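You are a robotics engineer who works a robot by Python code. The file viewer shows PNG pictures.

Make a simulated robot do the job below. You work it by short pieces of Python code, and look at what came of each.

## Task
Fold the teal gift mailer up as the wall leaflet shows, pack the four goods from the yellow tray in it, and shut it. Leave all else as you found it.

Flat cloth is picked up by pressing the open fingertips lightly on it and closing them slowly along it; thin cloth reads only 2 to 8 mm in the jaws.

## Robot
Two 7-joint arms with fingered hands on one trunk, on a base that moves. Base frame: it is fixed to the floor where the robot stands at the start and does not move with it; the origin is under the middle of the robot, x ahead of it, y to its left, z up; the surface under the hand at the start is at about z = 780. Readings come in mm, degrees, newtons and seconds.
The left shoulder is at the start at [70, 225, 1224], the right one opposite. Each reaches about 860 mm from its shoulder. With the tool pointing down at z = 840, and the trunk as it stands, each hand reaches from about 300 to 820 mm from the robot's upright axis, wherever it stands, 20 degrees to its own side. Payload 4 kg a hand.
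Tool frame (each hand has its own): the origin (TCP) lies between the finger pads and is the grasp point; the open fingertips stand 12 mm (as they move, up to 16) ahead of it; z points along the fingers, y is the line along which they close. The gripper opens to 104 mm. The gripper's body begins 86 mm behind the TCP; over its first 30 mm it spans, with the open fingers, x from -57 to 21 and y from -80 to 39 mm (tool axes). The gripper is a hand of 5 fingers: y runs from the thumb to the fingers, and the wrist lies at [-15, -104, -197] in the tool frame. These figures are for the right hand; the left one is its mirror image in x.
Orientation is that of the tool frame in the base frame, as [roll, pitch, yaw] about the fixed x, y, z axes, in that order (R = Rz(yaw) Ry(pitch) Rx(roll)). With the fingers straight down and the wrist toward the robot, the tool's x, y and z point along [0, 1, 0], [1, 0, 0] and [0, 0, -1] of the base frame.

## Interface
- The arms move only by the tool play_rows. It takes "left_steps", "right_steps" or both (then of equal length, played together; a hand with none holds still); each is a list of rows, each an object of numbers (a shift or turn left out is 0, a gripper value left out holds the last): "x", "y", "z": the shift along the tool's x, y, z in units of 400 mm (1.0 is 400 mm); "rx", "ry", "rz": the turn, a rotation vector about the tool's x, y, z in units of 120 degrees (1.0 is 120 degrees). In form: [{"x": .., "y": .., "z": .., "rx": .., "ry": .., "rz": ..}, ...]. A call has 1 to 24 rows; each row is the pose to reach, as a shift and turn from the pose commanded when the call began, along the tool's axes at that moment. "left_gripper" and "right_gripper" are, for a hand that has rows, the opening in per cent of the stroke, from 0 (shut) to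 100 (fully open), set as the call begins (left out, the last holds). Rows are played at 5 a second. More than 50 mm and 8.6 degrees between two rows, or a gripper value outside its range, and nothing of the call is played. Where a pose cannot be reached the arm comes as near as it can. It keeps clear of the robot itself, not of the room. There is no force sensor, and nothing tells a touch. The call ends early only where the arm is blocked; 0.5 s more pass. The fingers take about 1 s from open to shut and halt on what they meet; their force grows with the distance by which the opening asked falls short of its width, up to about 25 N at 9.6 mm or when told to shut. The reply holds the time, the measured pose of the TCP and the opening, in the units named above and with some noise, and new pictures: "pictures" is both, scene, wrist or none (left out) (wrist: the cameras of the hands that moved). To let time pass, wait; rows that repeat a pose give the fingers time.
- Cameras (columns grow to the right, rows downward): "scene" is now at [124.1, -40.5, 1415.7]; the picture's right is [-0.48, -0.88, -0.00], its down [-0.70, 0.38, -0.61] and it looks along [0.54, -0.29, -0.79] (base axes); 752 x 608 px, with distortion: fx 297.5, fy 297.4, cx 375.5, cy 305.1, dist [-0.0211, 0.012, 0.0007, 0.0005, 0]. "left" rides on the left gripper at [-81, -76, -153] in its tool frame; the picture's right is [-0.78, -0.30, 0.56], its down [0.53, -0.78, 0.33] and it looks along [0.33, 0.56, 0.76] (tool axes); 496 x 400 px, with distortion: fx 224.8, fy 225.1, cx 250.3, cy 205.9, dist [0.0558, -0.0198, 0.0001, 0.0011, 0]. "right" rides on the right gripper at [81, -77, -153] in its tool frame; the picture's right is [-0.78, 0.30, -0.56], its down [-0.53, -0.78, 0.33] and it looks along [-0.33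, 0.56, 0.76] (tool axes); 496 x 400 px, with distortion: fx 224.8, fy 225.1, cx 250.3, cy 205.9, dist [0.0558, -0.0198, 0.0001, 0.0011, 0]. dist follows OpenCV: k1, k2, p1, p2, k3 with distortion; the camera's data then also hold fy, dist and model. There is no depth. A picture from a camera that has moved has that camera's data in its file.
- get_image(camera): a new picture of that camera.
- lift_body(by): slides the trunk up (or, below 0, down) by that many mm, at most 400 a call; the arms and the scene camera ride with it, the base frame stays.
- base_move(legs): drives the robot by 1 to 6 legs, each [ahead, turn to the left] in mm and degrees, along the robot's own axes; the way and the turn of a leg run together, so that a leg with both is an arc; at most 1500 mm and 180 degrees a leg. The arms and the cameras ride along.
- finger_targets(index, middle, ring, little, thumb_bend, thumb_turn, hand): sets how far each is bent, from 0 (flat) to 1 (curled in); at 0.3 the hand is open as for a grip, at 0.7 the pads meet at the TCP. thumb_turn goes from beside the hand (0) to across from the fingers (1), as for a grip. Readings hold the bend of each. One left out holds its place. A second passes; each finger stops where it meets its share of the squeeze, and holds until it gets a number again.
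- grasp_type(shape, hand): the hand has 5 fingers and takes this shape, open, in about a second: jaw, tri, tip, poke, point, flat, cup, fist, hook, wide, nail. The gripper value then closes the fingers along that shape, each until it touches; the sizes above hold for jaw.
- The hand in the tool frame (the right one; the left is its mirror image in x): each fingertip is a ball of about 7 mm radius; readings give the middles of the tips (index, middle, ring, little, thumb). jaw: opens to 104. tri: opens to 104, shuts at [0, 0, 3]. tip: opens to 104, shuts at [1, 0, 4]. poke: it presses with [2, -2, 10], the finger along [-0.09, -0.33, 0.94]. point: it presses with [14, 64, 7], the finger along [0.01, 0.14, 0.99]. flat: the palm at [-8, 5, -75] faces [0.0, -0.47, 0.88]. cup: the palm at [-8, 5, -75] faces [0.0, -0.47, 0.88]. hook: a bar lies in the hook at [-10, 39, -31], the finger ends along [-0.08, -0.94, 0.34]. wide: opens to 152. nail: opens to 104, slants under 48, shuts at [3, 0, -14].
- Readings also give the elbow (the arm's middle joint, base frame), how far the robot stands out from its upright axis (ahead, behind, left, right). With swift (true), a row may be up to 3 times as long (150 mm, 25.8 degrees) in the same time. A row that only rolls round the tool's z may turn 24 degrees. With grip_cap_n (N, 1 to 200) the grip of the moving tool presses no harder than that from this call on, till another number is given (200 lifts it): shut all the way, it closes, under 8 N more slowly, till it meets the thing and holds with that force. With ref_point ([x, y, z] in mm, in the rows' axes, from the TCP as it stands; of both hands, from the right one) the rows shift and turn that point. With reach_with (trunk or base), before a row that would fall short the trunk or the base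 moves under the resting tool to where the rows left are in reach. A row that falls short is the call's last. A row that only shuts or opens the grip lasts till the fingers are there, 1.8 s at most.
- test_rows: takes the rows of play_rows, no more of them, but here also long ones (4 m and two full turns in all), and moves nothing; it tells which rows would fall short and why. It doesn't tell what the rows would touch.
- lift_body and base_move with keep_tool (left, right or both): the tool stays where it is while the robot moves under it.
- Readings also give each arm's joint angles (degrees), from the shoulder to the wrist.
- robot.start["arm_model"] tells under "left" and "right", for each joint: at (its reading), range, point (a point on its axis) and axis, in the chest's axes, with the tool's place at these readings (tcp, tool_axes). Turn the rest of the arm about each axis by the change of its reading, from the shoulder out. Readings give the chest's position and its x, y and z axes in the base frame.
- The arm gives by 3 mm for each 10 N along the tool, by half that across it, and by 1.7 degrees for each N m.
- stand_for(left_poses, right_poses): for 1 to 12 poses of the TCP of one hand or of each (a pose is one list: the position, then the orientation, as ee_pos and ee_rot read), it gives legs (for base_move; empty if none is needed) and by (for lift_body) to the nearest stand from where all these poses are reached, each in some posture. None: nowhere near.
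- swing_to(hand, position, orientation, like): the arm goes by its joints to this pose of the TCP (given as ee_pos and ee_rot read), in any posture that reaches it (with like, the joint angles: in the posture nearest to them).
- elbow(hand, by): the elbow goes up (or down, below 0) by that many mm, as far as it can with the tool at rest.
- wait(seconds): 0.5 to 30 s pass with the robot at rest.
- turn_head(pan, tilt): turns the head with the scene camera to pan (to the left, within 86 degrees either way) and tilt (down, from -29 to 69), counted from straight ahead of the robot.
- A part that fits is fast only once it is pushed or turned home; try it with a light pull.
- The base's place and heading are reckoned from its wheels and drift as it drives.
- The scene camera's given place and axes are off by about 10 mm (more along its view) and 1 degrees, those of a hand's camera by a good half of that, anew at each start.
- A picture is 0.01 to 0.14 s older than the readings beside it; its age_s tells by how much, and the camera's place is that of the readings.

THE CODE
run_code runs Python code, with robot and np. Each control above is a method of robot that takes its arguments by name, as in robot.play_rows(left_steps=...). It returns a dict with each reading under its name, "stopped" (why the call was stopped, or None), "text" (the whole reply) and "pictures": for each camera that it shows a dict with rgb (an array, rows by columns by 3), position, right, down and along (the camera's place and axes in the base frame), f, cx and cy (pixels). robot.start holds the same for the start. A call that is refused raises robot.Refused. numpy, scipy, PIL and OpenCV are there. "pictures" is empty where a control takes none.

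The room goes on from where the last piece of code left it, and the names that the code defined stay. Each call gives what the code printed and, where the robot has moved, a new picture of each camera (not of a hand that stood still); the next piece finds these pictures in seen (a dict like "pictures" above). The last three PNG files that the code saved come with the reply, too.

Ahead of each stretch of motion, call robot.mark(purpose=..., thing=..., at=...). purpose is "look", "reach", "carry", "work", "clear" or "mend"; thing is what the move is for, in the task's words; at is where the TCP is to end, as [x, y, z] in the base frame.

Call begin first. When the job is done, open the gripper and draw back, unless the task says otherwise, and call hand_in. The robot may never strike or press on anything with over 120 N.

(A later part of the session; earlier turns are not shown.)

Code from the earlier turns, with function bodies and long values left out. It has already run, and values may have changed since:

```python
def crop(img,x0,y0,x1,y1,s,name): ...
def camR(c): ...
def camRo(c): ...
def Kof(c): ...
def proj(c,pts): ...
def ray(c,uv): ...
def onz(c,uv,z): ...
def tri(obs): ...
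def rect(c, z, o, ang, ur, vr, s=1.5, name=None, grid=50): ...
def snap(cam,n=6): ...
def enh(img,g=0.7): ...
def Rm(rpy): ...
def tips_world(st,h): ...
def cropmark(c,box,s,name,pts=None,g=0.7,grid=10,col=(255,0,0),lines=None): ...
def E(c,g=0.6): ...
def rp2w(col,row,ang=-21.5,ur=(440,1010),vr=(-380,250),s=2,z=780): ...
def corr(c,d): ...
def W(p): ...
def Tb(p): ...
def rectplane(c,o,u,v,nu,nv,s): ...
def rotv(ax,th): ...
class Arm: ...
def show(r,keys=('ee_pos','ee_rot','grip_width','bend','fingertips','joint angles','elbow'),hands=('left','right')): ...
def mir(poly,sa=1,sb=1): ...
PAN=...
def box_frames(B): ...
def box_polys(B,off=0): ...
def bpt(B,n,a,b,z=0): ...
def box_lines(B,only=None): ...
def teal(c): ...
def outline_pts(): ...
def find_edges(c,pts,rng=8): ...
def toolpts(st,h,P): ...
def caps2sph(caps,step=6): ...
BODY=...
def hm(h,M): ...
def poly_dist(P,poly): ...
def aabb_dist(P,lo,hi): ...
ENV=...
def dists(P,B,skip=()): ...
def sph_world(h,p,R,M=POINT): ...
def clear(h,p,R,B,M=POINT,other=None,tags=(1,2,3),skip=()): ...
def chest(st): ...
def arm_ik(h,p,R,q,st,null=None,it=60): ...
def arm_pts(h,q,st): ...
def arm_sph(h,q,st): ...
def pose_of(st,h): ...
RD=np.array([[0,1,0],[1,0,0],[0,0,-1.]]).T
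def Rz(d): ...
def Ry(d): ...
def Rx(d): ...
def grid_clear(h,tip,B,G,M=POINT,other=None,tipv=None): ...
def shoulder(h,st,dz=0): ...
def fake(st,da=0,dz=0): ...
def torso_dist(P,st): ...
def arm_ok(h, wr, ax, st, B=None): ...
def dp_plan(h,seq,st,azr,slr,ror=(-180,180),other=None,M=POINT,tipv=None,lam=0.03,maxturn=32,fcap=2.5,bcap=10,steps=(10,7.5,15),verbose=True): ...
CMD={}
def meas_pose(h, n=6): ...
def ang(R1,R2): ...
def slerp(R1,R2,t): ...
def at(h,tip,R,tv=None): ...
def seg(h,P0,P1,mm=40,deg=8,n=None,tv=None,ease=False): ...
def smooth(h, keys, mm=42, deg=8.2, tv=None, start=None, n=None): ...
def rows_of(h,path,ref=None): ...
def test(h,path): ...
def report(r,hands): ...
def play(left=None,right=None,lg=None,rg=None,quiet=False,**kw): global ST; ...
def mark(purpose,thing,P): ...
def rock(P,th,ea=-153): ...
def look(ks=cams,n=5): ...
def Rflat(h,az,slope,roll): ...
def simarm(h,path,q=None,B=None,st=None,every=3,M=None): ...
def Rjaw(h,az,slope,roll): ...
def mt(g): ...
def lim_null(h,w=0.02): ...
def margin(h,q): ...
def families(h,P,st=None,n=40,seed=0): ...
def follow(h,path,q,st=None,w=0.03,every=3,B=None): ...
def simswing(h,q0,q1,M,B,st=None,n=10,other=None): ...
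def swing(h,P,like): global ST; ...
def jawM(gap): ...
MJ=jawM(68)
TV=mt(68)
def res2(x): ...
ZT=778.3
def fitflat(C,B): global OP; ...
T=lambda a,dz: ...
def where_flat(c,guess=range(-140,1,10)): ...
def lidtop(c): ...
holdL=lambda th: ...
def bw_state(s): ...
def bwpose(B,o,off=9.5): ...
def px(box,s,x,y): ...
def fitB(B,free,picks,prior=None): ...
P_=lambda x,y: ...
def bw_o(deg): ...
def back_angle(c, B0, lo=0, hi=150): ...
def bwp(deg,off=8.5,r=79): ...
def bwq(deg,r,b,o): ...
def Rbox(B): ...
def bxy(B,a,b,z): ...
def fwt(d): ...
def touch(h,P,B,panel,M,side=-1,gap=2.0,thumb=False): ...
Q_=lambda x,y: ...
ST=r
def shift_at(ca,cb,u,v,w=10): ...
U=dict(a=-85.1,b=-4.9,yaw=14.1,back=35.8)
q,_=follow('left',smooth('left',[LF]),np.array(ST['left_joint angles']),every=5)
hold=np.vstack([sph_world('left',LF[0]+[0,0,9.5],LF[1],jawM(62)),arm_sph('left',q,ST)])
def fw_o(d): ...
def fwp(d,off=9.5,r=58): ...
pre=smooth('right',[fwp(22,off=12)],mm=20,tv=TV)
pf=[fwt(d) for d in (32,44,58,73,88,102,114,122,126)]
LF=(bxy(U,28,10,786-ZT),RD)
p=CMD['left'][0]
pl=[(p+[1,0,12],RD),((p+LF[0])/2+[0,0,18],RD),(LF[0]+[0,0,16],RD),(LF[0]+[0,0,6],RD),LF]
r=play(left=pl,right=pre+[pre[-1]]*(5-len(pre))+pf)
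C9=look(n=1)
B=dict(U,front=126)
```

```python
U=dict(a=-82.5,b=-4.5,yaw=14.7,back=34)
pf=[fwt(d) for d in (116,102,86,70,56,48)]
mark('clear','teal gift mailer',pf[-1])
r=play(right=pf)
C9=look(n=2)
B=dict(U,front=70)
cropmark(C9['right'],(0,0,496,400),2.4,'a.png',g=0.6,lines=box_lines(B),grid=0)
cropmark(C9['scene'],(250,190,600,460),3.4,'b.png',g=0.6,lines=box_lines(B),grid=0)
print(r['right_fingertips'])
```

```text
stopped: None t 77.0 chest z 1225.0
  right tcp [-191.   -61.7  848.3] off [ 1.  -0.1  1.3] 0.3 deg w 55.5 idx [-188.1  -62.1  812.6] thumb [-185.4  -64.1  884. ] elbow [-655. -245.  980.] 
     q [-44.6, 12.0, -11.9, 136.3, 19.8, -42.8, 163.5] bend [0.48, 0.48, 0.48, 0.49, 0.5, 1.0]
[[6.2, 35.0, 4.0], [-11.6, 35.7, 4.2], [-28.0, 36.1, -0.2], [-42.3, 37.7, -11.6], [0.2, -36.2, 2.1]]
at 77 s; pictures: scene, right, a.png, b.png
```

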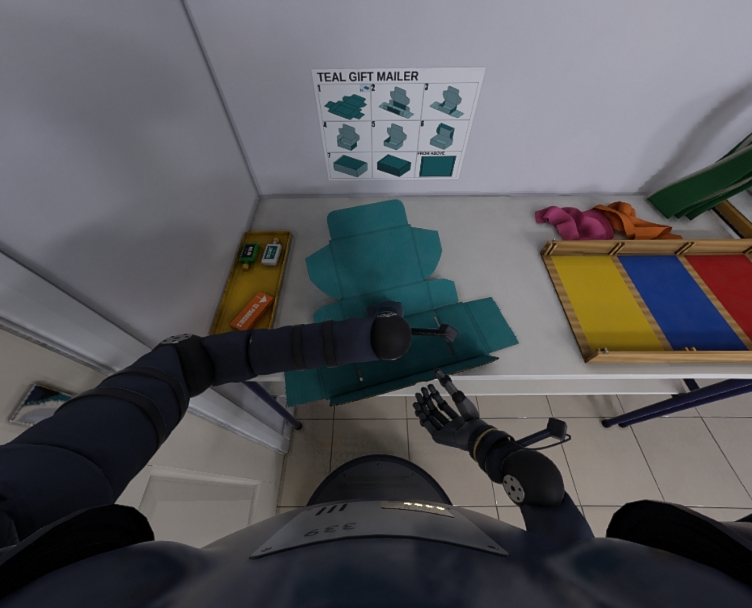

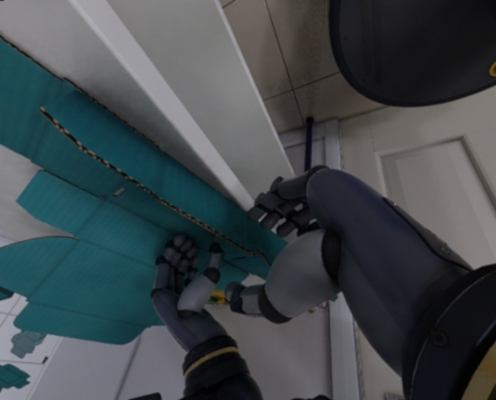

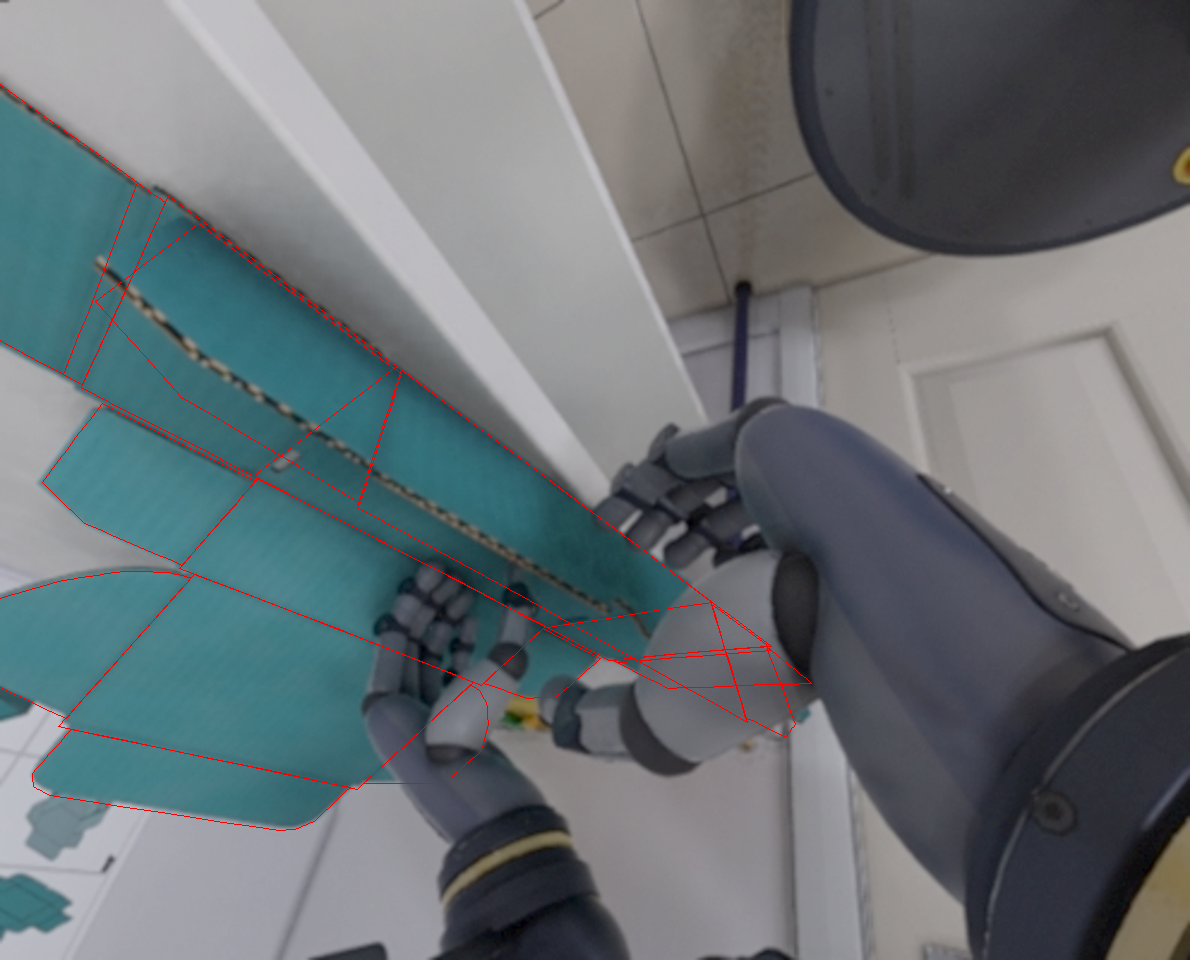

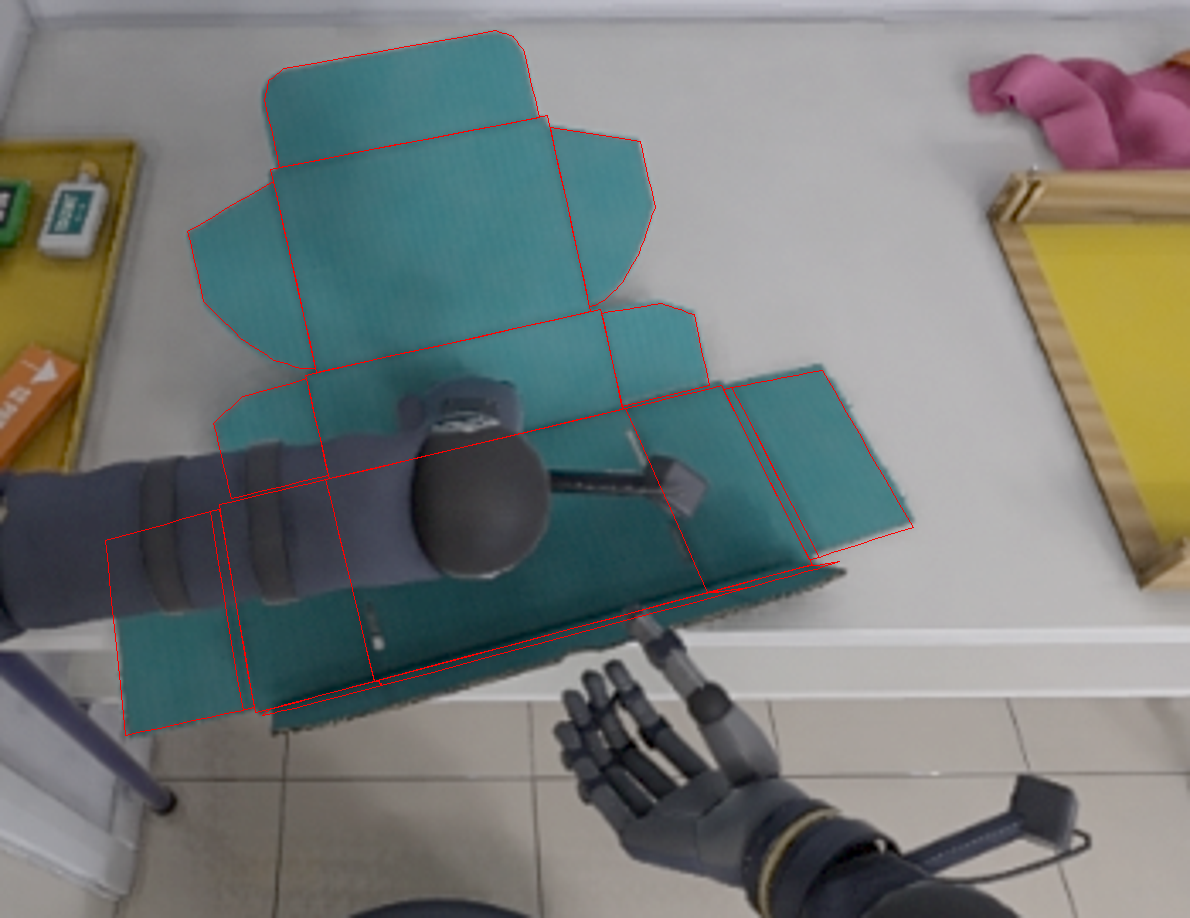

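```python
c=C9['scene']; cr=C9['right']
B=fitB(dict(U,front=60),['a','b','yaw','back','front'],[(c,'inR',(67.5,-268.5),P_(821,364)),(c,'inR',(-67.5,-268.5),P_(912,521)),(c,'inL',(-67.5,268.5),P_(126,735)),(c,'dustL',(265,168),P_(187,232)),(c,'dustR',(265,-168),P_(641,141)),
(c,'earFR',(-131,-180),P_(847,571)),(c,'earFL',(-131,180),P_(272,733)),(cr,'earFR',(-131,-180),Q_(99,261)),(cr,'earFR',(-144.5,-157),Q_(197,356)),(cr,'base',(39.5,-107.5),Q_(286,461))])
print(clear('right',*pose_of(ST,'right'),B,MJ,tags=(0,)))
```

```text
{'a': -80.6, 'b': -6.1, 'yaw': 15.2, 'back': 34.0, 'front': 58.7} res [0.7 0.6 1.2 0.4 0.8 0.9 0.3 1.3 1.1 0.6]
[(11.8, 'front', 0), (42.8, 'table', 0), (48.1, 'base', 0)]
at 77 s; pictures: none, as the robot has not moved
```

```python
U=dict(a=-80.6,b=-6.1,yaw=15.2,back=34,front=58.7)
def paddleM(gap=122):
    M=jawM(gap); body=caps2sph(BODY); n=len(M)-len(body); F=M[:n]; F=F[F[:,1]>5]
    return np.vstack([F,caps2sph([((14,-28,-98),17,(36,12,-78),12,2),((36,12,-78),11,(46,62,-54),9,2)]),body])
MP=paddleM(); TP=mt(122)
V=dict(a=-62,b=-25,yaw=-18,front=58.7)
H2=(bxy(V,0,222,5),Rz(-18-12)@RD)
hold=sph_world('left',H2[0]+[0,0,9],H2[1],jawM(118))
print([clear('left',H2[0]+[0,0,9],H2[1],dict(V,back=b),jawM(118),skip=('table','inL','rimL','outL'))[0] for b in (90,120,130,140,150,170)])
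seq=[(B,bpt(B,'back',74.5+r_,-85,-8.5)) for B,r_ in [(dict(V,back=34),95),(dict(V,back=55),90),(dict(V,back=80),88),(dict(V,back=105),88),(dict(V,back=130),84),(dict(V,back=150),78),(dict(V,back=170,front=25),70)]]
pp=dp_plan('right',seq,ST,(50,150),(-30,70),ror=(-30,200),M=MP,tipv=TP,other=hold,steps=(10,7.5,10))
for q in families('left',H2): print(q.round(),arm_pts('left',q,ST)[1].round())
```

```text
[(19.3, 'earBL', 1), (11.8, 'earBL', 1), (13.6, 'earBL', 1), (14.6, 'earBL', 1), (16.2, 'earBL', 1), (20.7, 'earBL', 1)]
cost 12.3
   [ 90. -30. 160.] finger 5.4 body 5.1 arm 4 sw 0 [  62. -155.  825.]
   [110. -15. 150.] finger 5.3 body 14.3 arm 22 sw 110 [  38. -147.  848.]
   [120.   0. 150.] finger 3.6 body 23.4 arm 38 sw 110 [   5. -136.  864.]
   [130.  15. 150.] finger 4.7 body 40.9 arm 49 sw 110 [ -31. -124.  866.]
   [140.   22.5 160. ] finger 5.1 body 66.3 arm 48 sw 110 [ -63. -114.  849.]
   [140.  30. 160.] finger 3.8 body 66.8 arm 56 sw 110 [ -78. -109.  825.]
   [140.   37.5 160. ] finger 2.5 body 57.1 arm 62 sw 110 [ -82. -108.  800.]
[ 41.  43. -69. 100.  36. -48.  31.] [-274.  484. 1037.]
[ 11.  14. -17. 100.  24. -70. -11.] [-364.  347.  913.]
[  59.   45.  -93.  100. -145.   40. -133.] [-235.  492. 1097.]
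at 77 s; pictures: none, as the robot has not moved
```

```python
def pinchF(B,b=35,pitch=15,r=50):
    d=90-pitch; return (bxy(B,-74.5-r*np.cos(np.radians(d)),b,1.5+r*np.sin(np.radians(d))),Rbox(B)@Ry(-pitch)@RD)
PG=pinchF(U); PV=pinchF(V)
p=CMD['left'][0]
up=lambda P,d:(P[0]-P[1][:,2]*d,P[1])
pl=smooth('left',[(p+[-6,2,45],RD),(bxy(U,-35,22,100),slerp(RD,PG[1],.4)),(bxy(U,-100,33,100),PG[1]),up(PG,25),PG],mm=32)
for P in pl: print(P[0].round(),clear('left',*P,U,jawM(62),tags=(0,1,2,3))[:2])
def carry_path(B1,B2,f,n): return [f({k:B1[k]+(B2[k]-B1[k])*t for k in ('a','b','yaw')}) for t in (lambda x:x*x*(3-2*x))(np.arange(1,n+1)/n)]
pc=carry_path(U,V,pinchF,8)
q,_=follow('left',pl+pc,np.array(ST['left_joint angles']))
print(test('left',pl+pc))
P=CMD['right']
pr=smooth('right',[(P[0]+[-22,-25,15],P[1]),at('right',(-215,-190,890),Rjaw('right',58,0,178),TV),at('right',(-70,-260,905),Rjaw('right',88,-5,163),TV)],tv=TV)
print(len(pl),len(pr),test('right',pr))
for i,P in enumerate(pr): print(clear('right',*P,U,MJ,tags=(0,1,2,3),other=sph_world('left',*pl[min(i,len(pl)-1)],jawM(62)))[:2],clear('right',*P,dict(V,back=34),MJ,tags=(0,1,2,3))[0])
```

```text
[-62.  13. 806.] [(15.3, 'base', 0), (16.9, 'table', 0)]
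[-68.  14. 835.] [(43.9, 'base', 0), (45.5, 'table', 0)]
[-84.  11. 858.] [(66.5, 'base', 0), (68.1, 'table', 0)]
[-107.    8.  875.] [(56.9, 'front', 1), (82.2, 'base', 0)]
[-135.    4.  878.] [(35.2, 'front', 0), (83.8, 'base', 0)]
[-164.    2.  878.] [(18.8, 'front', 0), (75.8, 'earFL', 0)]
[-185.   -0.  876.] [(18.7, 'front', 0), (69.6, 'earFL', 0)]
[-179.    3.  848.] [(2.3, 'front', 0), (55.7, 'earFL', 0)]
[-174.    5.  828.] [(7.9, 'front', 0), (45.4, 'base', 0)]
   0 [ 45.  14. -84. 102.  10. -89.  83.] err 0.0 elbow [-212.  335.  999.] (7, 'handle')
   3 [  46.   11.  -84.  115.    6. -109.   89.] err 0.0 elbow [-206.  315. 1001.] (24, 'handle')
   6 [  14.    0.  -79.  117.  -43. -114.   72.] err 11.8 elbow [-361.  254.  906.] (-15, 'torso')
   9 [  1.   1. -68. 112. -51. -98.  68.] err 0.0 elbow [-432.  260.  895.] (-53, 'torso')
   12 [ -1.   9. -63. 120. -41. -84.  56.] err 0.0 elbow [-440.  306.  896.] (-31, 'torso')
   15 [  4.  18. -59. 123. -24. -72.  47.] err 0.0 elbow [-414.  358.  907.] (-8, 'handle')
   16 [  4.  19. -58. 123. -22. -71.  46.] err 0.0 elbow [-411.  363.  909.] (-12, 'handle')
every row is in reach
9 10 every row is in reach
[(27.7, 'front', 0), (64.6, 'table', 0)] (10.3, 'front', 0)
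[(30.8, 'front', 0), (51.2, 'earFR', 0)] (-5.1, 'earFR', 0)
[(40.2, 'front', 0), (43.4, 'earFR', 0)] (7.6, 'earFR', 1)
[(55.4, 'front', 0), (55.7, 'earFR', 0)] (30.0, 'earFR', 1)
[(67.1, 'earFR', 0), (74.4, 'front', 0)] (51.5, 'earFR', 1)
[(69.8, 'earFR', 0), (87.0, 'front', 0)] (67.3, 'earFR', 1)
[(68.1, 'earFR', 1), (94.3, 'table', 1)] (87.3, 'earFR', 1)
[(69.7, 'earFR', 1), (92.6, 'table', 1)] (91.0, 'inR', 1)
[(79.3, 'earFR', 1), (88.2, 'rackF', 2)] (88.2, 'rackF', 2)
[(84.7, 'rackF', 2), (93.0, 'earFR', 0)] (84.7, 'rackF', 2)
at 77 s; pictures: scene
```

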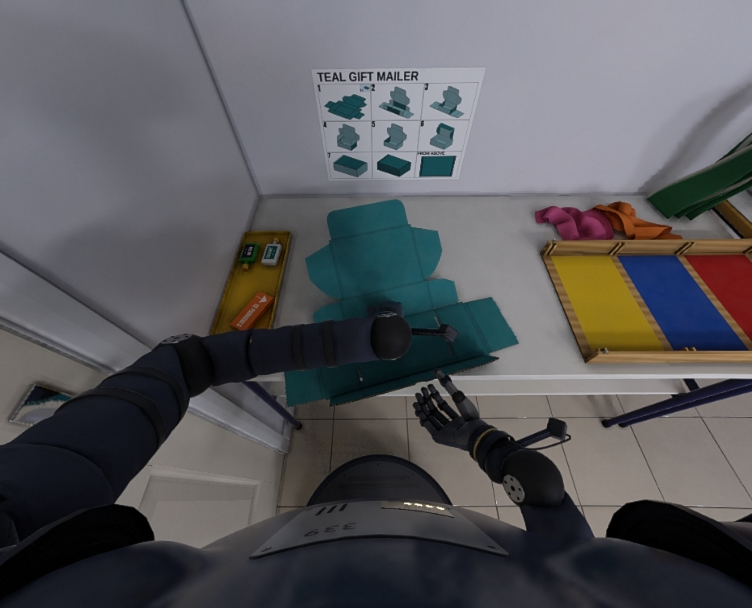

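```python
def pinchF(B,b=70,pitch=12,r=50,dy=0):
    d=90-pitch; return (bxy(B,-74.5-r*np.cos(np.radians(d)),b,1.5+r*np.sin(np.radians(d))),Rz(dy)@Rbox(B)@Ry(-pitch)@RD)
for b_ in (50,75):
    PG=pinchF(U,b_,dy=-14); PG=(PG[0]+Rbox(U)@np.array([-9,0,0]),PG[1])
    pl=smooth('left',[(p+[-6,3,45],RD),(bxy(U,-40,b_-20,96),slerp(RD,PG[1],.5)),(bxy(U,-106,b_,96),PG[1]),up(PG,22),PG],mm=32)
    print([clear('left',*P,U,jawM(72),tags=(0,1,2,3))[0][0] for P in pl])
    PV=pinchF(V,b_)
    pc=seg('left',PG,PV,n=8,ease=True)
    q,_=follow('left',pl+pc,np.array(ST['left_joint angles']),every=2)
```

```text
[15.1, 43.2, 63.5, 50.3, 28.9, 14.8, 25.3, 10.6, 16.0]
   0 [ 45.  14. -84. 102.  10. -89.  83.] err 0.0 elbow [-213.  335.  999.] (6, 'handle')
   2 [ 47.  14. -83. 112.   9. -99.  85.] err 0.0 elbow [-207.  336. 1006.] (8, 'handle')
   4 [  44.   13.  -88.  121.    1. -109.   89.] err 0.0 elbow [-217.  326.  992.] (13, 'handle')
   6 [  33.   10.  -92.  127.  -18. -114.   84.] err 19.0 elbow [-267.  313.  950.] (4, 'torso')
   8 [  25.   14.  -88.  121.  -25. -105.   81.] err 0.0 elbow [-310.  332.  930.] (10, 'handle')
   10 [ 20.  16. -82. 122. -27. -99.  75.] err 0.0 elbow [-332.  342.  923.] (2, 'handle')
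   12 [ 19.  20. -77. 123. -22. -90.  68.] err 0.0 elbow [-336.  368.  928.] (-19, 'handle')
   14 [ 21.  25. -73. 124. -16. -82.  63.] err 0.0 elbow [-332.  394.  940.] (-39, 'handle')
   16 [ 21.  27. -71. 124. -13. -78.  60.] err 0.0 elbow [-331.  404.  945.] (-47, 'handle')
[15.8, 44.7, 64.1, 52.4, 31.9, 15.1, 24.3, 10.6, 16.0]
   0 [ 46.  14. -83. 102.  10. -89.  83.] err 0.0 elbow [-212.  334.  999.] (7, 'handle')
   2 [ 47.  16. -83. 114.   9. -99.  85.] err 0.0 elbow [-209.  346. 1006.] (0, 'handle')
   4 [  44.   17.  -87.  125.    1. -109.   88.] err 0.0 elbow [-223.  351.  994.] (-10, 'handle')
   6 [  32.   15.  -92.  131.  -18. -114.   84.] err 16.0 elbow [-274.  337.  950.] (0, 'torso')
   8 [  23.   18.  -87.  125.  -26. -105.   81.] err 0.0 elbow [-319.  356.  931.] (-9, 'handle')
   10 [ 19.  20. -81. 125. -27. -98.  75.] err 0.0 elbow [-340.  367.  926.] (-18, 'handle')
   12 [ 19.  25. -76. 126. -21. -89.  68.] err 0.0 elbow [-341.  393.  936.] (-38, 'handle')
   14 [ 21.  29. -72. 126. -14. -79.  63.] err 0.0 elbow [-333.  418.  950.] (-57, 'handle')
   16 [ 22.  31. -70. 125. -10. -75.  60.] err 0.0 elbow [-331.  428.  957.] (-65, 'handle')
at 77 s; pictures: none, as the robot has not moved
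```

```python
LF=(bxy(U,50,4,787.5-ZT),Rz(8)@RD)
print([clear('left',LF[0]+[0,0,8.5],LF[1],dict(U,front=f),jawM(18),skip=('base','table'))[:2] for f in (130,150,170)])
mark('work','teal gift mailer',bxy(U,-20,-15,60))
ST=robot.finger_targets(index=0.3,middle=0.3,ring=0.3,little=0.3,thumb_bend=0.55,thumb_turn=0.0,hand='right')
p=CMD['left'][0]
r=play(left=[(p+[1,0,14],RD),((p+LF[0])/2+[0,0,19],Rz(4)@RD),(LF[0]+[0,0,19],LF[1]),(LF[0]+[0,0,15],LF[1]),(LF[0]+[0,0,6],LF[1]),LF],lg=3)
print(r['right_fingertips'],r['left_fingertips'])
C9=look(n=2)
cropmark(C9['scene'],(330,280,600,520),4.4,'b.png',g=0.6,lines=box_lines(U),grid=0,pts=tips_world(ST,'right'))
```

```text
[[(9.1, 'back', 1), (29.0, 'front', 2)], [(9.1, 'back', 1), (21.7, 'front', 1)], [(9.1, 'back', 1), (23.2, 'front', 1)]]
stopped: None t 80.0 chest z 1224.8
  left tcp [-33.5  10.9 794.8] off [-0.1 -0.   7.3] 0.3 deg w 5.4 idx [-24.8   6.2 791.3] thumb [-43.2   8.7 792.5] elbow [-208.  316.  994.] 
     q [45.8, 10.7, -82.1, 94.5, 9.7, -89.7, 87.5] bend [0.7, 0.69, 0.68, 0.68, 0.68, 1.0]
[[6.0, 58.6, 3.3], [-11.0, 58.5, 4.5], [-26.0, 59.1, 0.4], [-43.8, 57.7, -18.3], [73.0, -22.1, -23.1]] [[-5.8, 8.0, 3.5], [11.2, 9.6, 4.0], [28.1, 10.0, 1.1], [42.0, 12.6, -11.7], [-0.8, -9.9, 2.3]]
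at 80 s; pictures: scene, right, left, b.png
```

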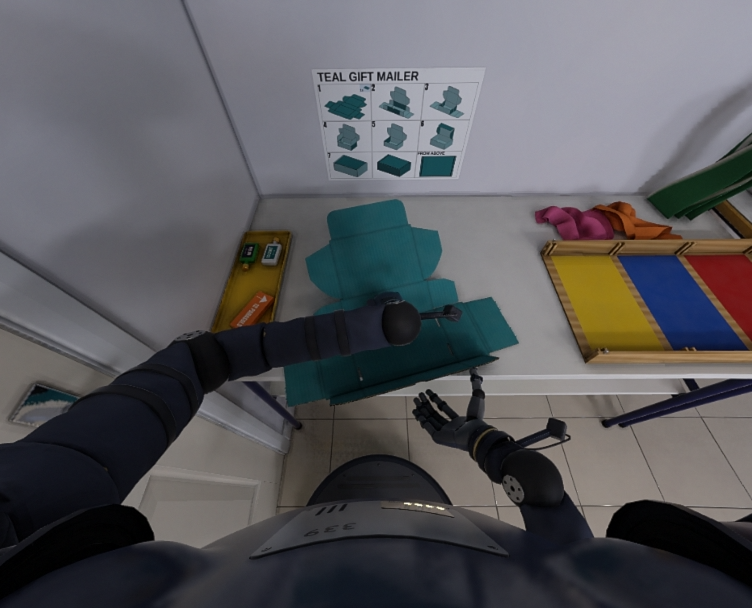

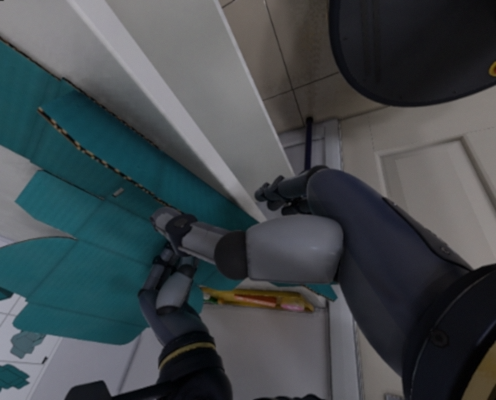

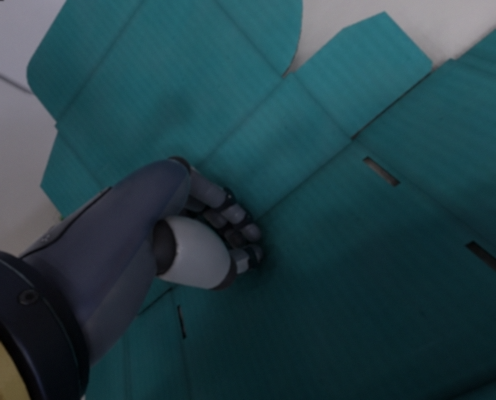

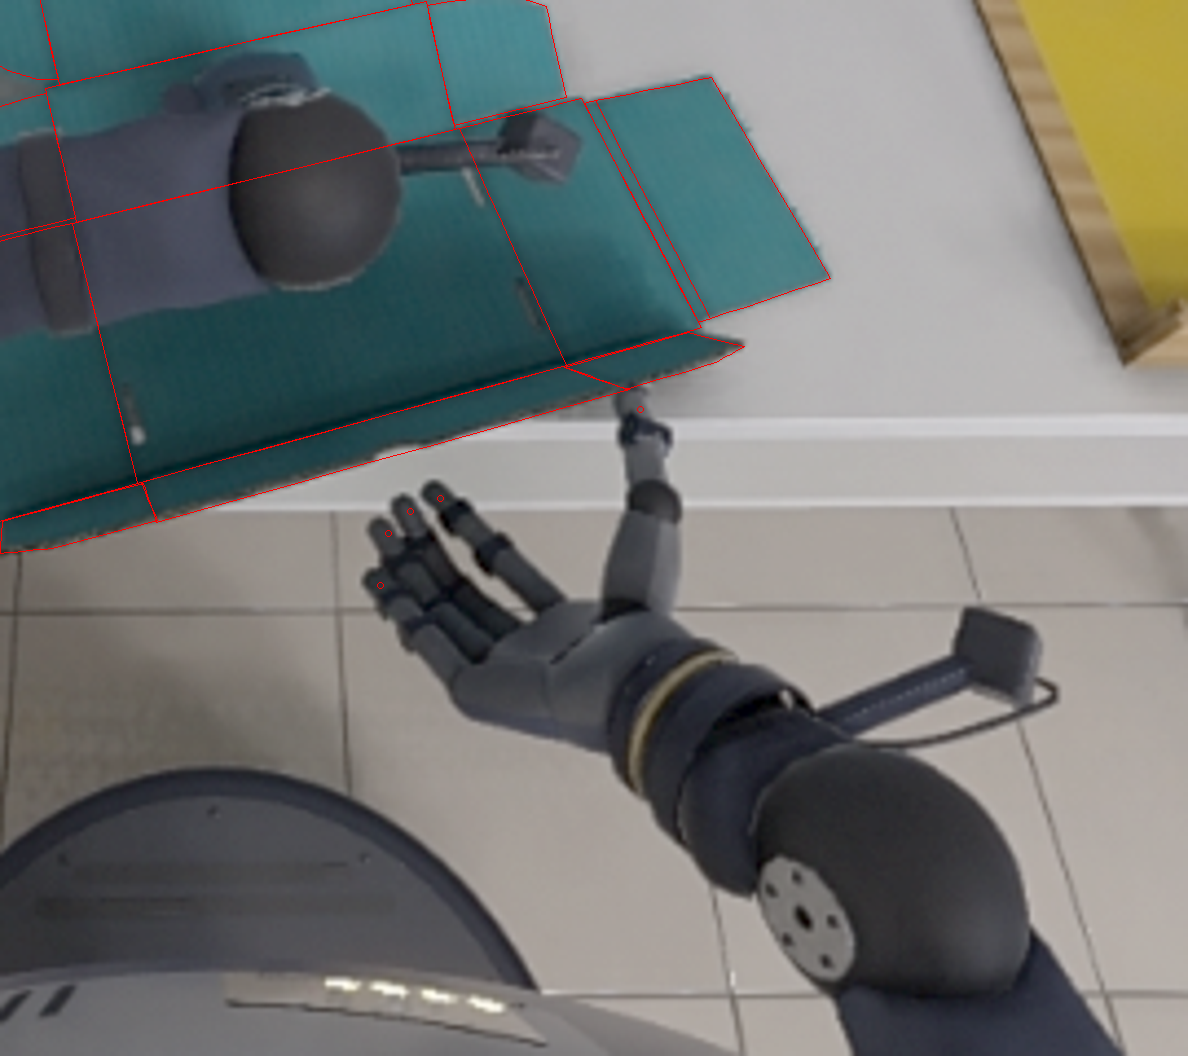

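```python
ST=robot.finger_targets(thumb_bend=1.0,hand='right'); print(ST['right_fingertips'],ST['right_bend'])
def paddleM(gap=118,tt=(42,66,-50)):
    M=jawM(gap); body=caps2sph(BODY); n=len(M)-len(body); F=M[:n]; F=F[F[:,1]>5]
    return np.vstack([F,caps2sph([((14,-28,-98),17,(42,8,-76),12,2),((42,8,-76),11,(50,38,-56),10,2),((50,38,-56),10,tt,9,2)]),body])
MP=paddleM(tt=tuple(ST['right_fingertips'][4])); TP=mt(118)
hold=np.vstack([sph_world('left',*pose_of(ST,'left'),jawM(18)),arm_sph('left',np.array(ST['left_joint angles']),ST)])
def fw_o(d): return (np.interp(d,[55,170],[28,32]),np.interp(d,[55,110,140,170],[-12,-8,2,16]),np.interp(d,[55,170],[186,176]))
def fwp(d,off=9.5,r=60): return at('right',bpt(dict(U,front=d),'front',-74.5-r,-18,-off),Rjaw('right',*fw_o(d)),TP)
def fwt(d): return touch('right',fwp(d),dict(U,front=d),'front',MP,gap=np.interp(d,[60,120,170],[1,-1,-3]))
DD=(56,70,86,102,118,133,146,157,165,169)
for d in DD: print(d,clear('right',*fwt(d),dict(U,front=d),MP,other=hold),(fwt(d)[0]+fwt(d)[1]@TP).round())
pre=smooth('right',[fwp(45,off=12)],mm=20,tv=TP); pf=[fwt(d) for d in DD]
follow('right',pre+pf,np.array(ST['right_joint angles']))
print(test('right',pre+pf))
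C9=look(n=2)
cropmark(C9['scene'],(330,280,600,520),4.4,'b.png',g=0.6,grid=0,pts=W(sph_world('right',*pose_of(ST,'right'),MP)[:,:3]))
```

```text
[[6.0, 58.6, 3.3], [-11.0, 58.5, 4.5], [-26.0, 59.1, 0.4], [-44.0, 56.4, -18.8], [38.6, 42.0, -51.4]] [0.3, 0.3, 0.3, 0.3, 1.0, 0.2]
56 [(12.9, 'front', 1), (43.5, 'earFR', 2), (46.4, 'table', 1)] [-190.  -54.  822.]
70 [(12.9, 'front', 1), (46.6, 'earFR', 2), (47.3, 'table', 1)] [-179.  -51.  831.]
86 [(12.0, 'front', 1), (47.3, 'table', 1), (48.4, 'base', 1)] [-164.  -47.  838.]
102 [(10.3, 'front', 1), (45.0, 'table', 1), (45.3, 'base', 1)] [-147.  -43.  840.]
118 [(7.4, 'front', 1), (39.8, 'table', 1), (39.9, 'base', 1)] [-130.  -38.  837.]
133 [(4.1, 'front', 1), (33.2, 'base', 1), (34.7, 'table', 1)] [-115.  -34.  830.]
146 [(1.0, 'front', 1), (26.4, 'base', 1), (28.0, 'table', 1)] [-104.  -31.  820.]
157 [(-1.6, 'front', 1), (16.9, 'base', 1), (18.5, 'table', 1)] [-97. -29. 809.]
165 [(-2.6, 'front', 1), (9.8, 'base', 1), (11.4, 'table', 1)] [-94. -28. 801.]
169 [(-2.8, 'front', 1), (6.5, 'base', 1), (8.1, 'table', 1)] [-92. -28. 798.]
   0 [-48.  10.  -9. 135.  29. -36. 153.] err 0.0 elbow [-674. -231.  992.] (11, 'torso')
   3 [-51.  11.  -6. 133.  49. -25. 134.] err 0.0 elbow [-685. -236. 1005.] (20, 'torso')
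   6 [-42.  -4.  -3. 137.  35. -44. 135.] err 0.0 elbow [-652. -156.  968.] (-19, 'torso')
   9 [-27. -12.  -7. 133.  12. -66. 143.] err 0.0 elbow [-571. -110.  927.] (-66, 'torso')
   12 [-18. -13. -10. 128.   1. -78. 148.] err 0.0 elbow [-523. -103.  913.] (-73, 'torso')
every row is in reach
at 81 s; pictures: scene, right, b.png
```

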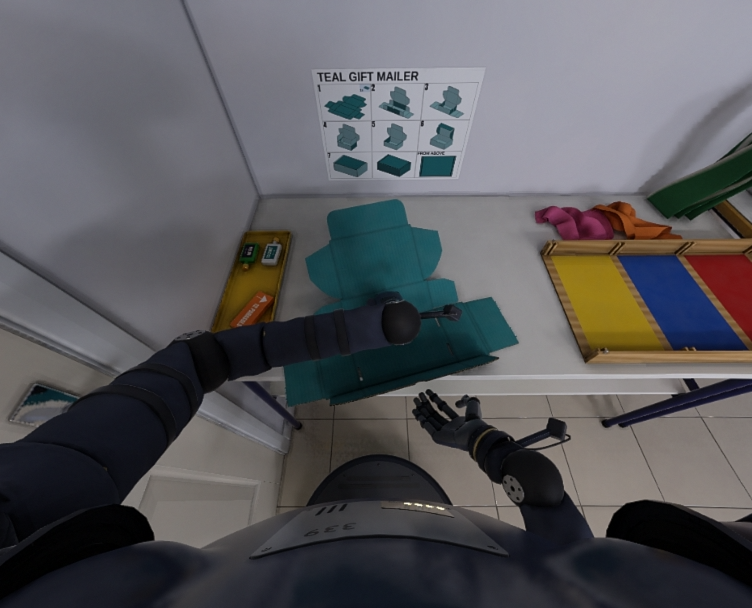

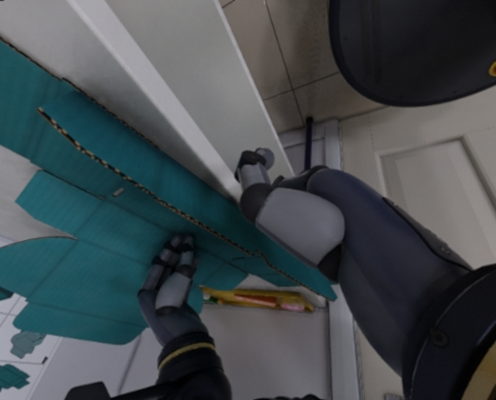

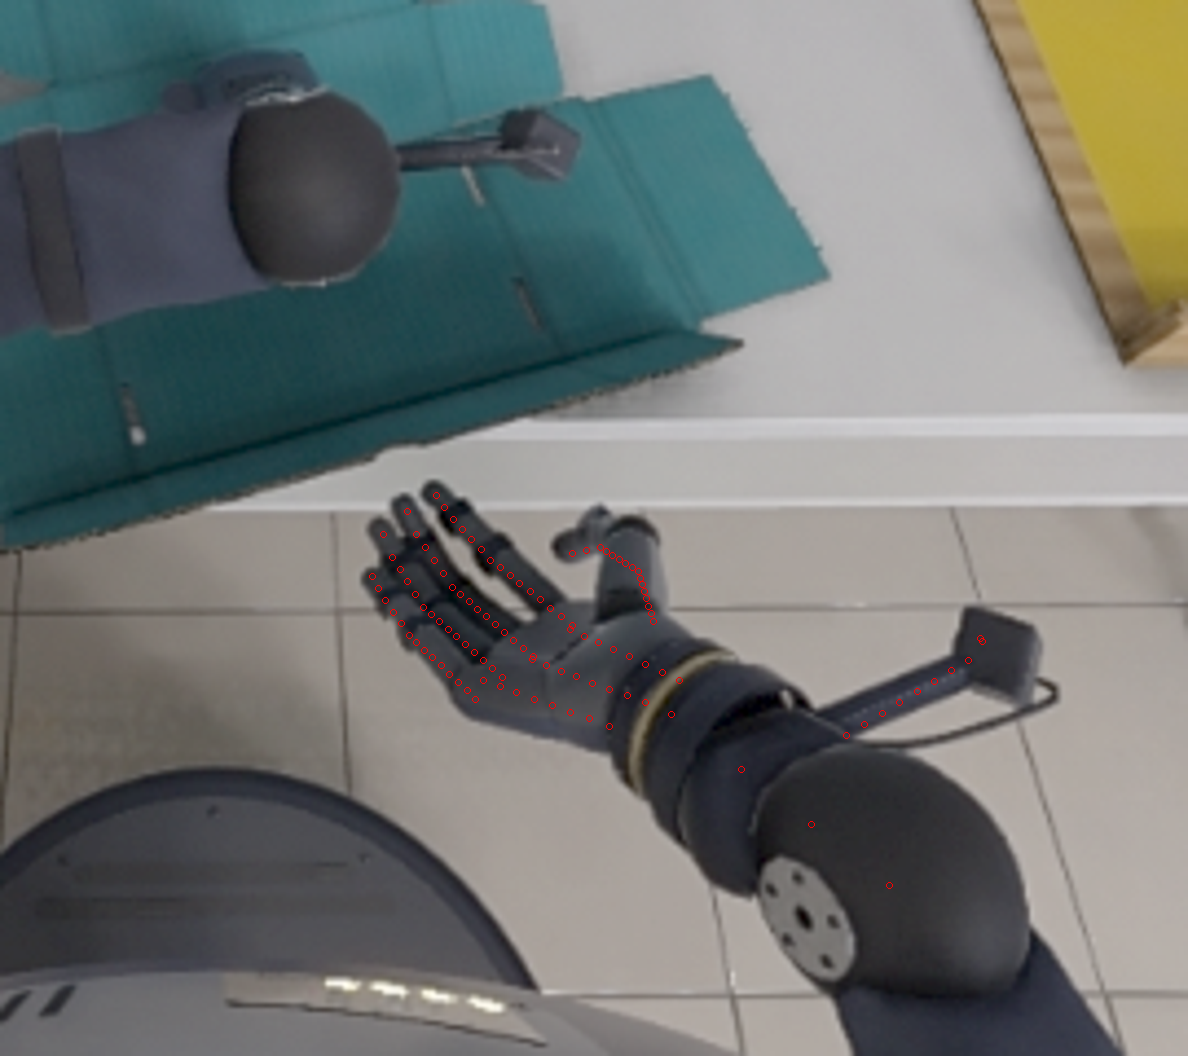

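```python
for k,v in PAN.items(): print(k, v[0], v[1], v[2], np.round(v[3],1).tolist())
print(ENV)
C=look()
cropmark(C['scene'],(200,150,650,480),2.6,'s.png',lines=box_lines(U),grid=0)
cropmark(C['right'],(0,0,496,400),2,'r.png',lines=box_lines(U),grid=0)
cropmark(C['left'],(0,0,496,400),2,'l.png',lines=box_lines(U),grid=0)
```

```text
base None None None [[-74.5, -113.0], [74.5, -113.0], [74.5, 113.0], [-74.5, 113.0]]
front base (-74.5, 0) (0, 1, 0) [[-74.5, -111.0], [-74.5, 111.0], [-149.0, 111.0], [-149.0, -111.0]]
back base (74.5, 0) (0, -1, 0) [[74.5, -110.5], [149.7, -110.5], [149.7, 110.5], [74.5, 110.5]]
lid back (149.7, 0) (0, -1, 0) [[149.7, -102.5], [296.5, -102.5], [296.5, 102.5], [149.7, 102.5]]
tuck lid (296.5, 0) (0, -1, 0) [[296.5, -96.0], [345.0, -96.0], [358.0, -90.0], [364.0, -78.0], [364.0, 78.0], [358.0, 90.0], [345.0, 96.0], [296.5, 96.0]]
earFL front (0, 110.5) (1, 0, 0) [[-77.0, 110.5], [-77.0, 180.0], [-131.0, 180.0], [-144.5, 157.0], [-147.0, 110.5]]
earBL back (0, 110.5) (1, 0, 0) [[77.0, 110.5], [77.0, 180.0], [131.0, 180.0], [144.5, 157.0], [147.0, 110.5]]
dustL lid (0, 102.5) (1, 0, 0) [[153.0, 102.5], [155.0, 113.0], [165.0, 130.0], [185.0, 149.0], [215.0, 168.0], [265.0, 168.0], [288.0, 102.5]]
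outL base (0, 113) (1, 0, 0) [[-74.5, 113.0], [74.5, 113.0], [74.5, 189.0], [-74.5, 189.0]]
rimL outL (0, 189) (1, 0, 0) [[-71, 189], [71, 189], [71, 196], [-71, 196]]
inL rimL (0, 196) (1, 0, 0) [[-71.0, 196.0], [71.0, 196.0], [67.5, 268.5], [-67.5, 268.5]]
earFR front (0, -110.5) (-1, 0, 0) [[-77.0, -110.5], [-77.0, -180.0], [-131.0, -180.0], [-144.5, -157.0], [-147.0, -110.5]]
earBR back (0, -110.5) (-1, 0, 0) [[77.0, -110.5], [77.0, -180.0], [131.0, -180.0], [144.5, -157.0], [147.0, -110.5]]
dustR lid (0, -102.5) (-1, 0, 0) [[153.0, -102.5], [155.0, -113.0], [165.0, -130.0], [185.0, -149.0], [215.0, -168.0], [265.0, -168.0], [288.0, -102.5]]
outR base (0, -113) (-1, 0, 0) [[-74.5, -113.0], [74.5, -113.0], [74.5, -189.0], [-74.5, -189.0]]
rimR outR (0, -189) (-1, 0, 0) [[-71, -189], [71, -189], [71, -196], [-71, -196]]
inR rimR (0, -196) (-1, 0, 0) [[-71.0, -196.0], [71.0, -196.0], [67.5, -268.5], [-67.5, -268.5]]
{'table': ((-153, -2000, 755), (490, 450, 778.3)), 'wall': ((-2000, 445, 0), (600, 900, 2500)), 'bwall': ((484, -2000, 0), (900, 900, 2500)), 'tray': ((-122, 305, 700), (300, 450, 809.4)), 'handle': ((-430, 388, 995), (-265, 460, 1045)), 'rackF': ((-140, -1200, 700), (-100, -418, 839.4)), 'rackB': ((190, -1200, 700), (230, -418, 839.4)), 'rack0': ((-140, -1200, 700), (230, -418, 793.4))}
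at 81 s; pictures: s.png, r.png, l.png
```

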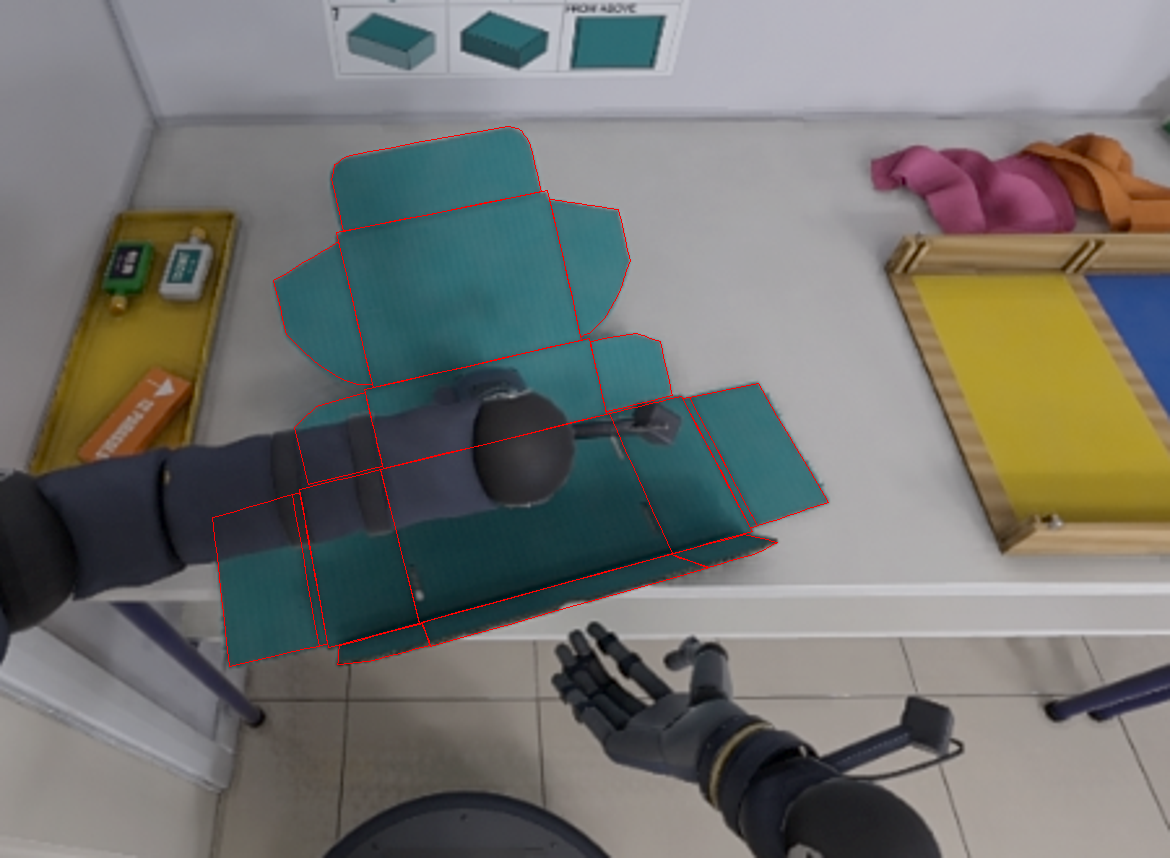

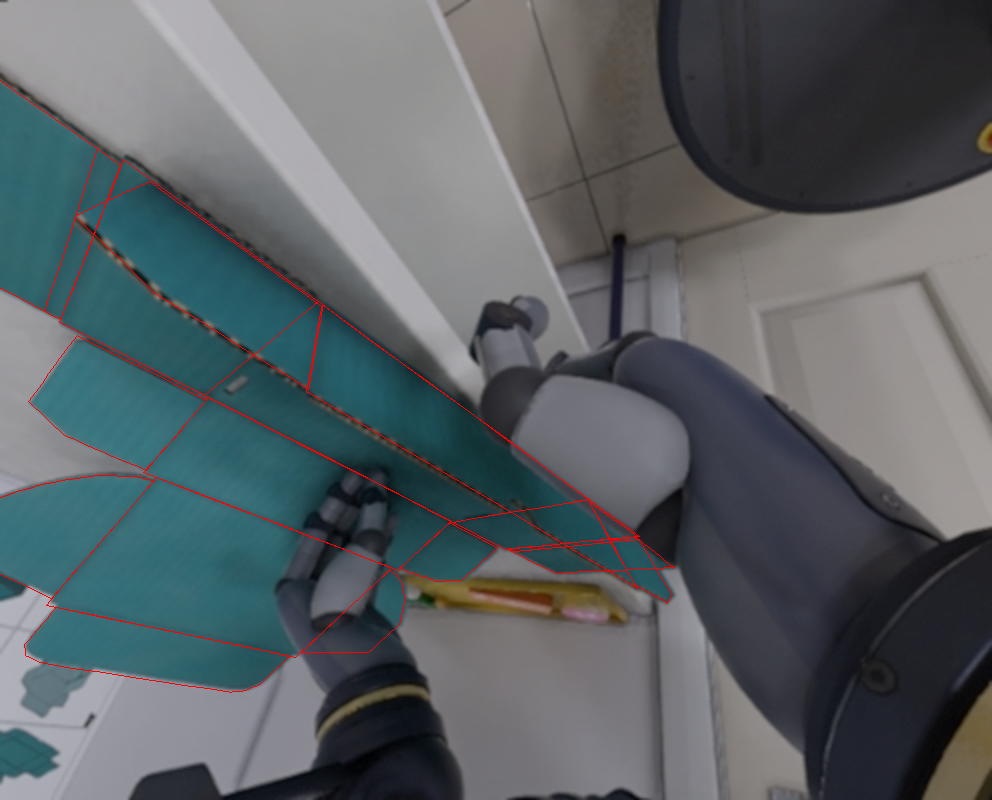

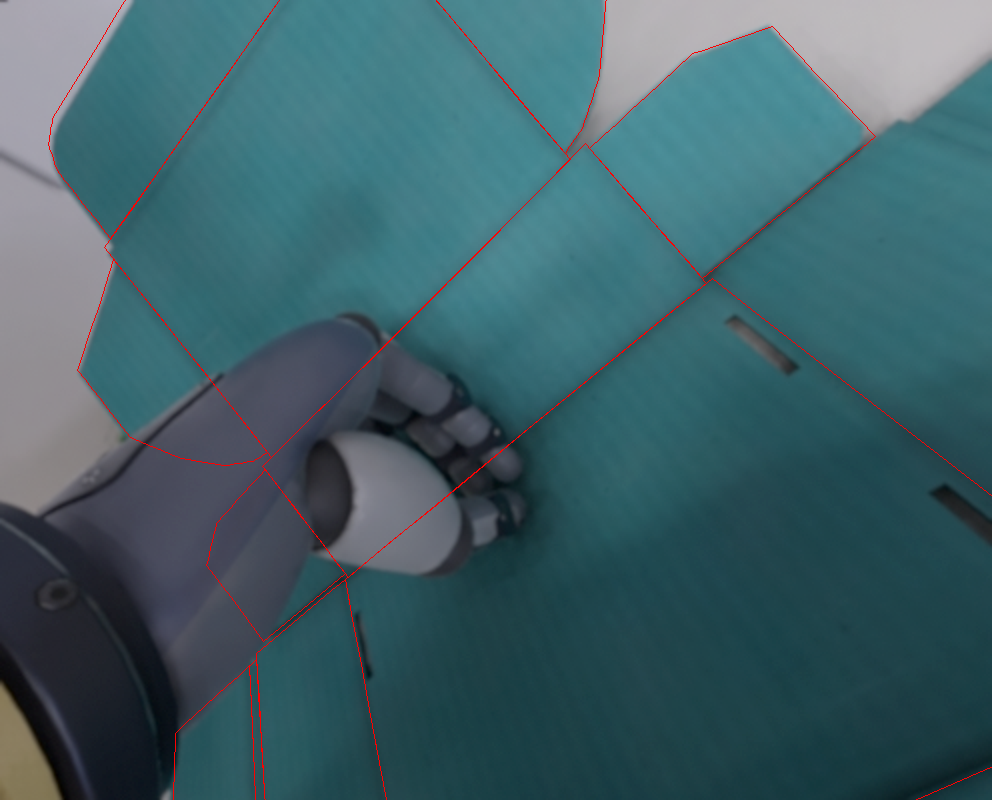

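```python
oth=sph_world('left',*pose_of(ST,'left'),jawM(14))
print(CMD['right'][0].round(1), [p[0].round(1) for p in pre])
for d,P in zip(DD,pf):
    print(d,P[0].round(1),clear('right',*P,dict(U,front=d),MP,other=oth), clear('right',*P,dict(U,front=d),MP,other=oth,tags=(0,))[:2])
pr=CMD['right']
for P in pre+pf:
    print(round(np.linalg.norm(P[0]-pr[0]),1),round(ang(P[1],pr[1]),1)); pr=P
print(test('right',pre+pf))
```

```text
[-192.   -61.6  847. ] [array([-195.7,  -67.4,  854.6]), array([-199.3,  -73.2,  861.7]), array([-202.9,  -78.9,  868.5])]
56 [-195.7  -76.8  877.6] [(12.9, 'front', 1), (43.5, 'earFR', 2), (46.4, 'table', 1)] [(1.7, 'front', 0), (43.8, 'table', 0)]
70 [-184.5  -72.5  887.3] [(12.9, 'front', 1), (46.6, 'earFR', 2), (47.3, 'table', 1)] [(1.4, 'front', 0), (47.3, 'table', 0)]
86 [-169.2  -66.7  894.8] [(12.0, 'front', 1), (47.3, 'table', 1), (48.4, 'base', 1)] [(0.8, 'front', 0), (47.8, 'table', 0)]
102 [-152.1  -60.5  897.7] [(10.3, 'front', 1), (45.0, 'table', 1), (45.3, 'base', 1)] [(0.3, 'front', 0), (46.0, 'base', 0)]
118 [-132.8  -53.   895.8] [(7.4, 'front', 1), (39.8, 'table', 1), (39.9, 'base', 1)] [(-0.2, 'front', 0), (43.0, 'base', 0)]
133 [-114.   -45.2  889. ] [(4.1, 'front', 1), (33.2, 'base', 1), (34.7, 'table', 1)] [(-0.8, 'front', 0), (36.2, 'base', 0)]
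146 [-98.9 -38.4 879.3] [(1.0, 'front', 1), (26.4, 'base', 1), (28.0, 'table', 1)] [(-1.3, 'front', 0), (27.1, 'base', 0)]
157 [-87.6 -32.8 868.4] [(-1.6, 'front', 1), (16.9, 'base', 1), (18.5, 'table', 1)] [(-1.8, 'front', 0), (17.4, 'base', 0)]
165 [-81.1 -29.1 860.2] [(-2.6, 'front', 1), (9.8, 'base', 1), (11.4, 'table', 1)] [(-2.1, 'front', 0), (10.3, 'base', 0)]
169 [-78.3 -27.4 856.1] [(-2.8, 'front', 1), (6.5, 'base', 1), (8.1, 'table', 1)] [(-2.3, 'front', 0), (7.0, 'base', 0)]
10.2 5.0
9.9 5.0
9.5 5.0
11.8 0.1
15.3 1.6
18.0 1.8
18.4 1.8
20.8 3.6
21.5 5.2
19.2 5.3
16.7 5.2
11.1 3.8
5.2 1.9
every row is in reach
at 81 s; pictures: scene
```

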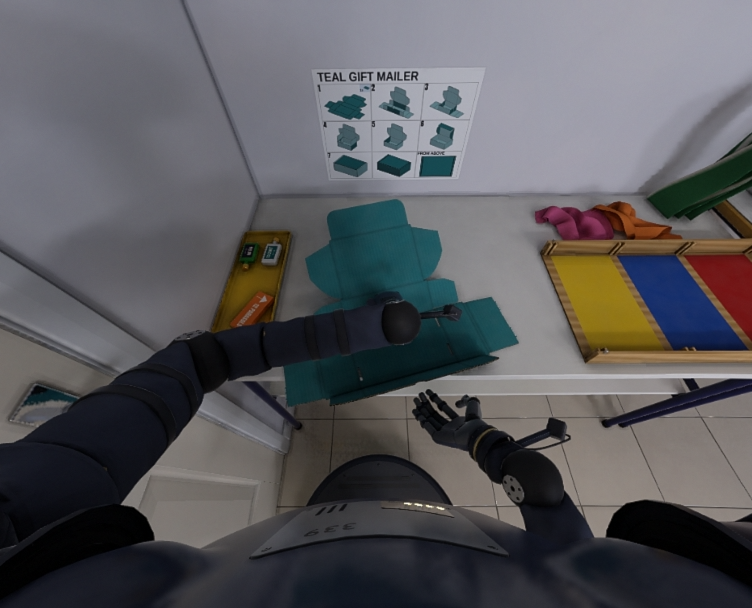

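```python
mark('work','front wall of the teal gift mailer',pf[-1])
play(right=pre+pf)
C=look(n=3)
cropmark(C['scene'],(250,190,600,460),3.4,'s.png',lines=box_lines(dict(U,front=169)),grid=0)
cropmark(C['right'],(0,0,496,400),2,'r.png',lines=box_lines(dict(U,front=169)),grid=0)
cropmark(C['left'],(0,0,496,400),2,'l.png',lines=box_lines(dict(U,front=169)),grid=0)
```

```text
stopped: None t 84.4 chest z 1224.4
  right tcp [-87.3 -32.4 872.1] off [-9. -5. 16.] 0.5 deg w 49.1 idx [-87.6 -44.2 828.7] thumb [-114.   -97.3  848.5] elbow [-503. -173.  896.] 
     q [-14.0, -0.1, -17.6, 130.7, 2.7, -81.1, 162.3] bend [0.39, 0.36, 0.33, 0.33, 1.0, 0.26]
at 84 s; pictures: scene, right, s.png, r.png, l.png
```

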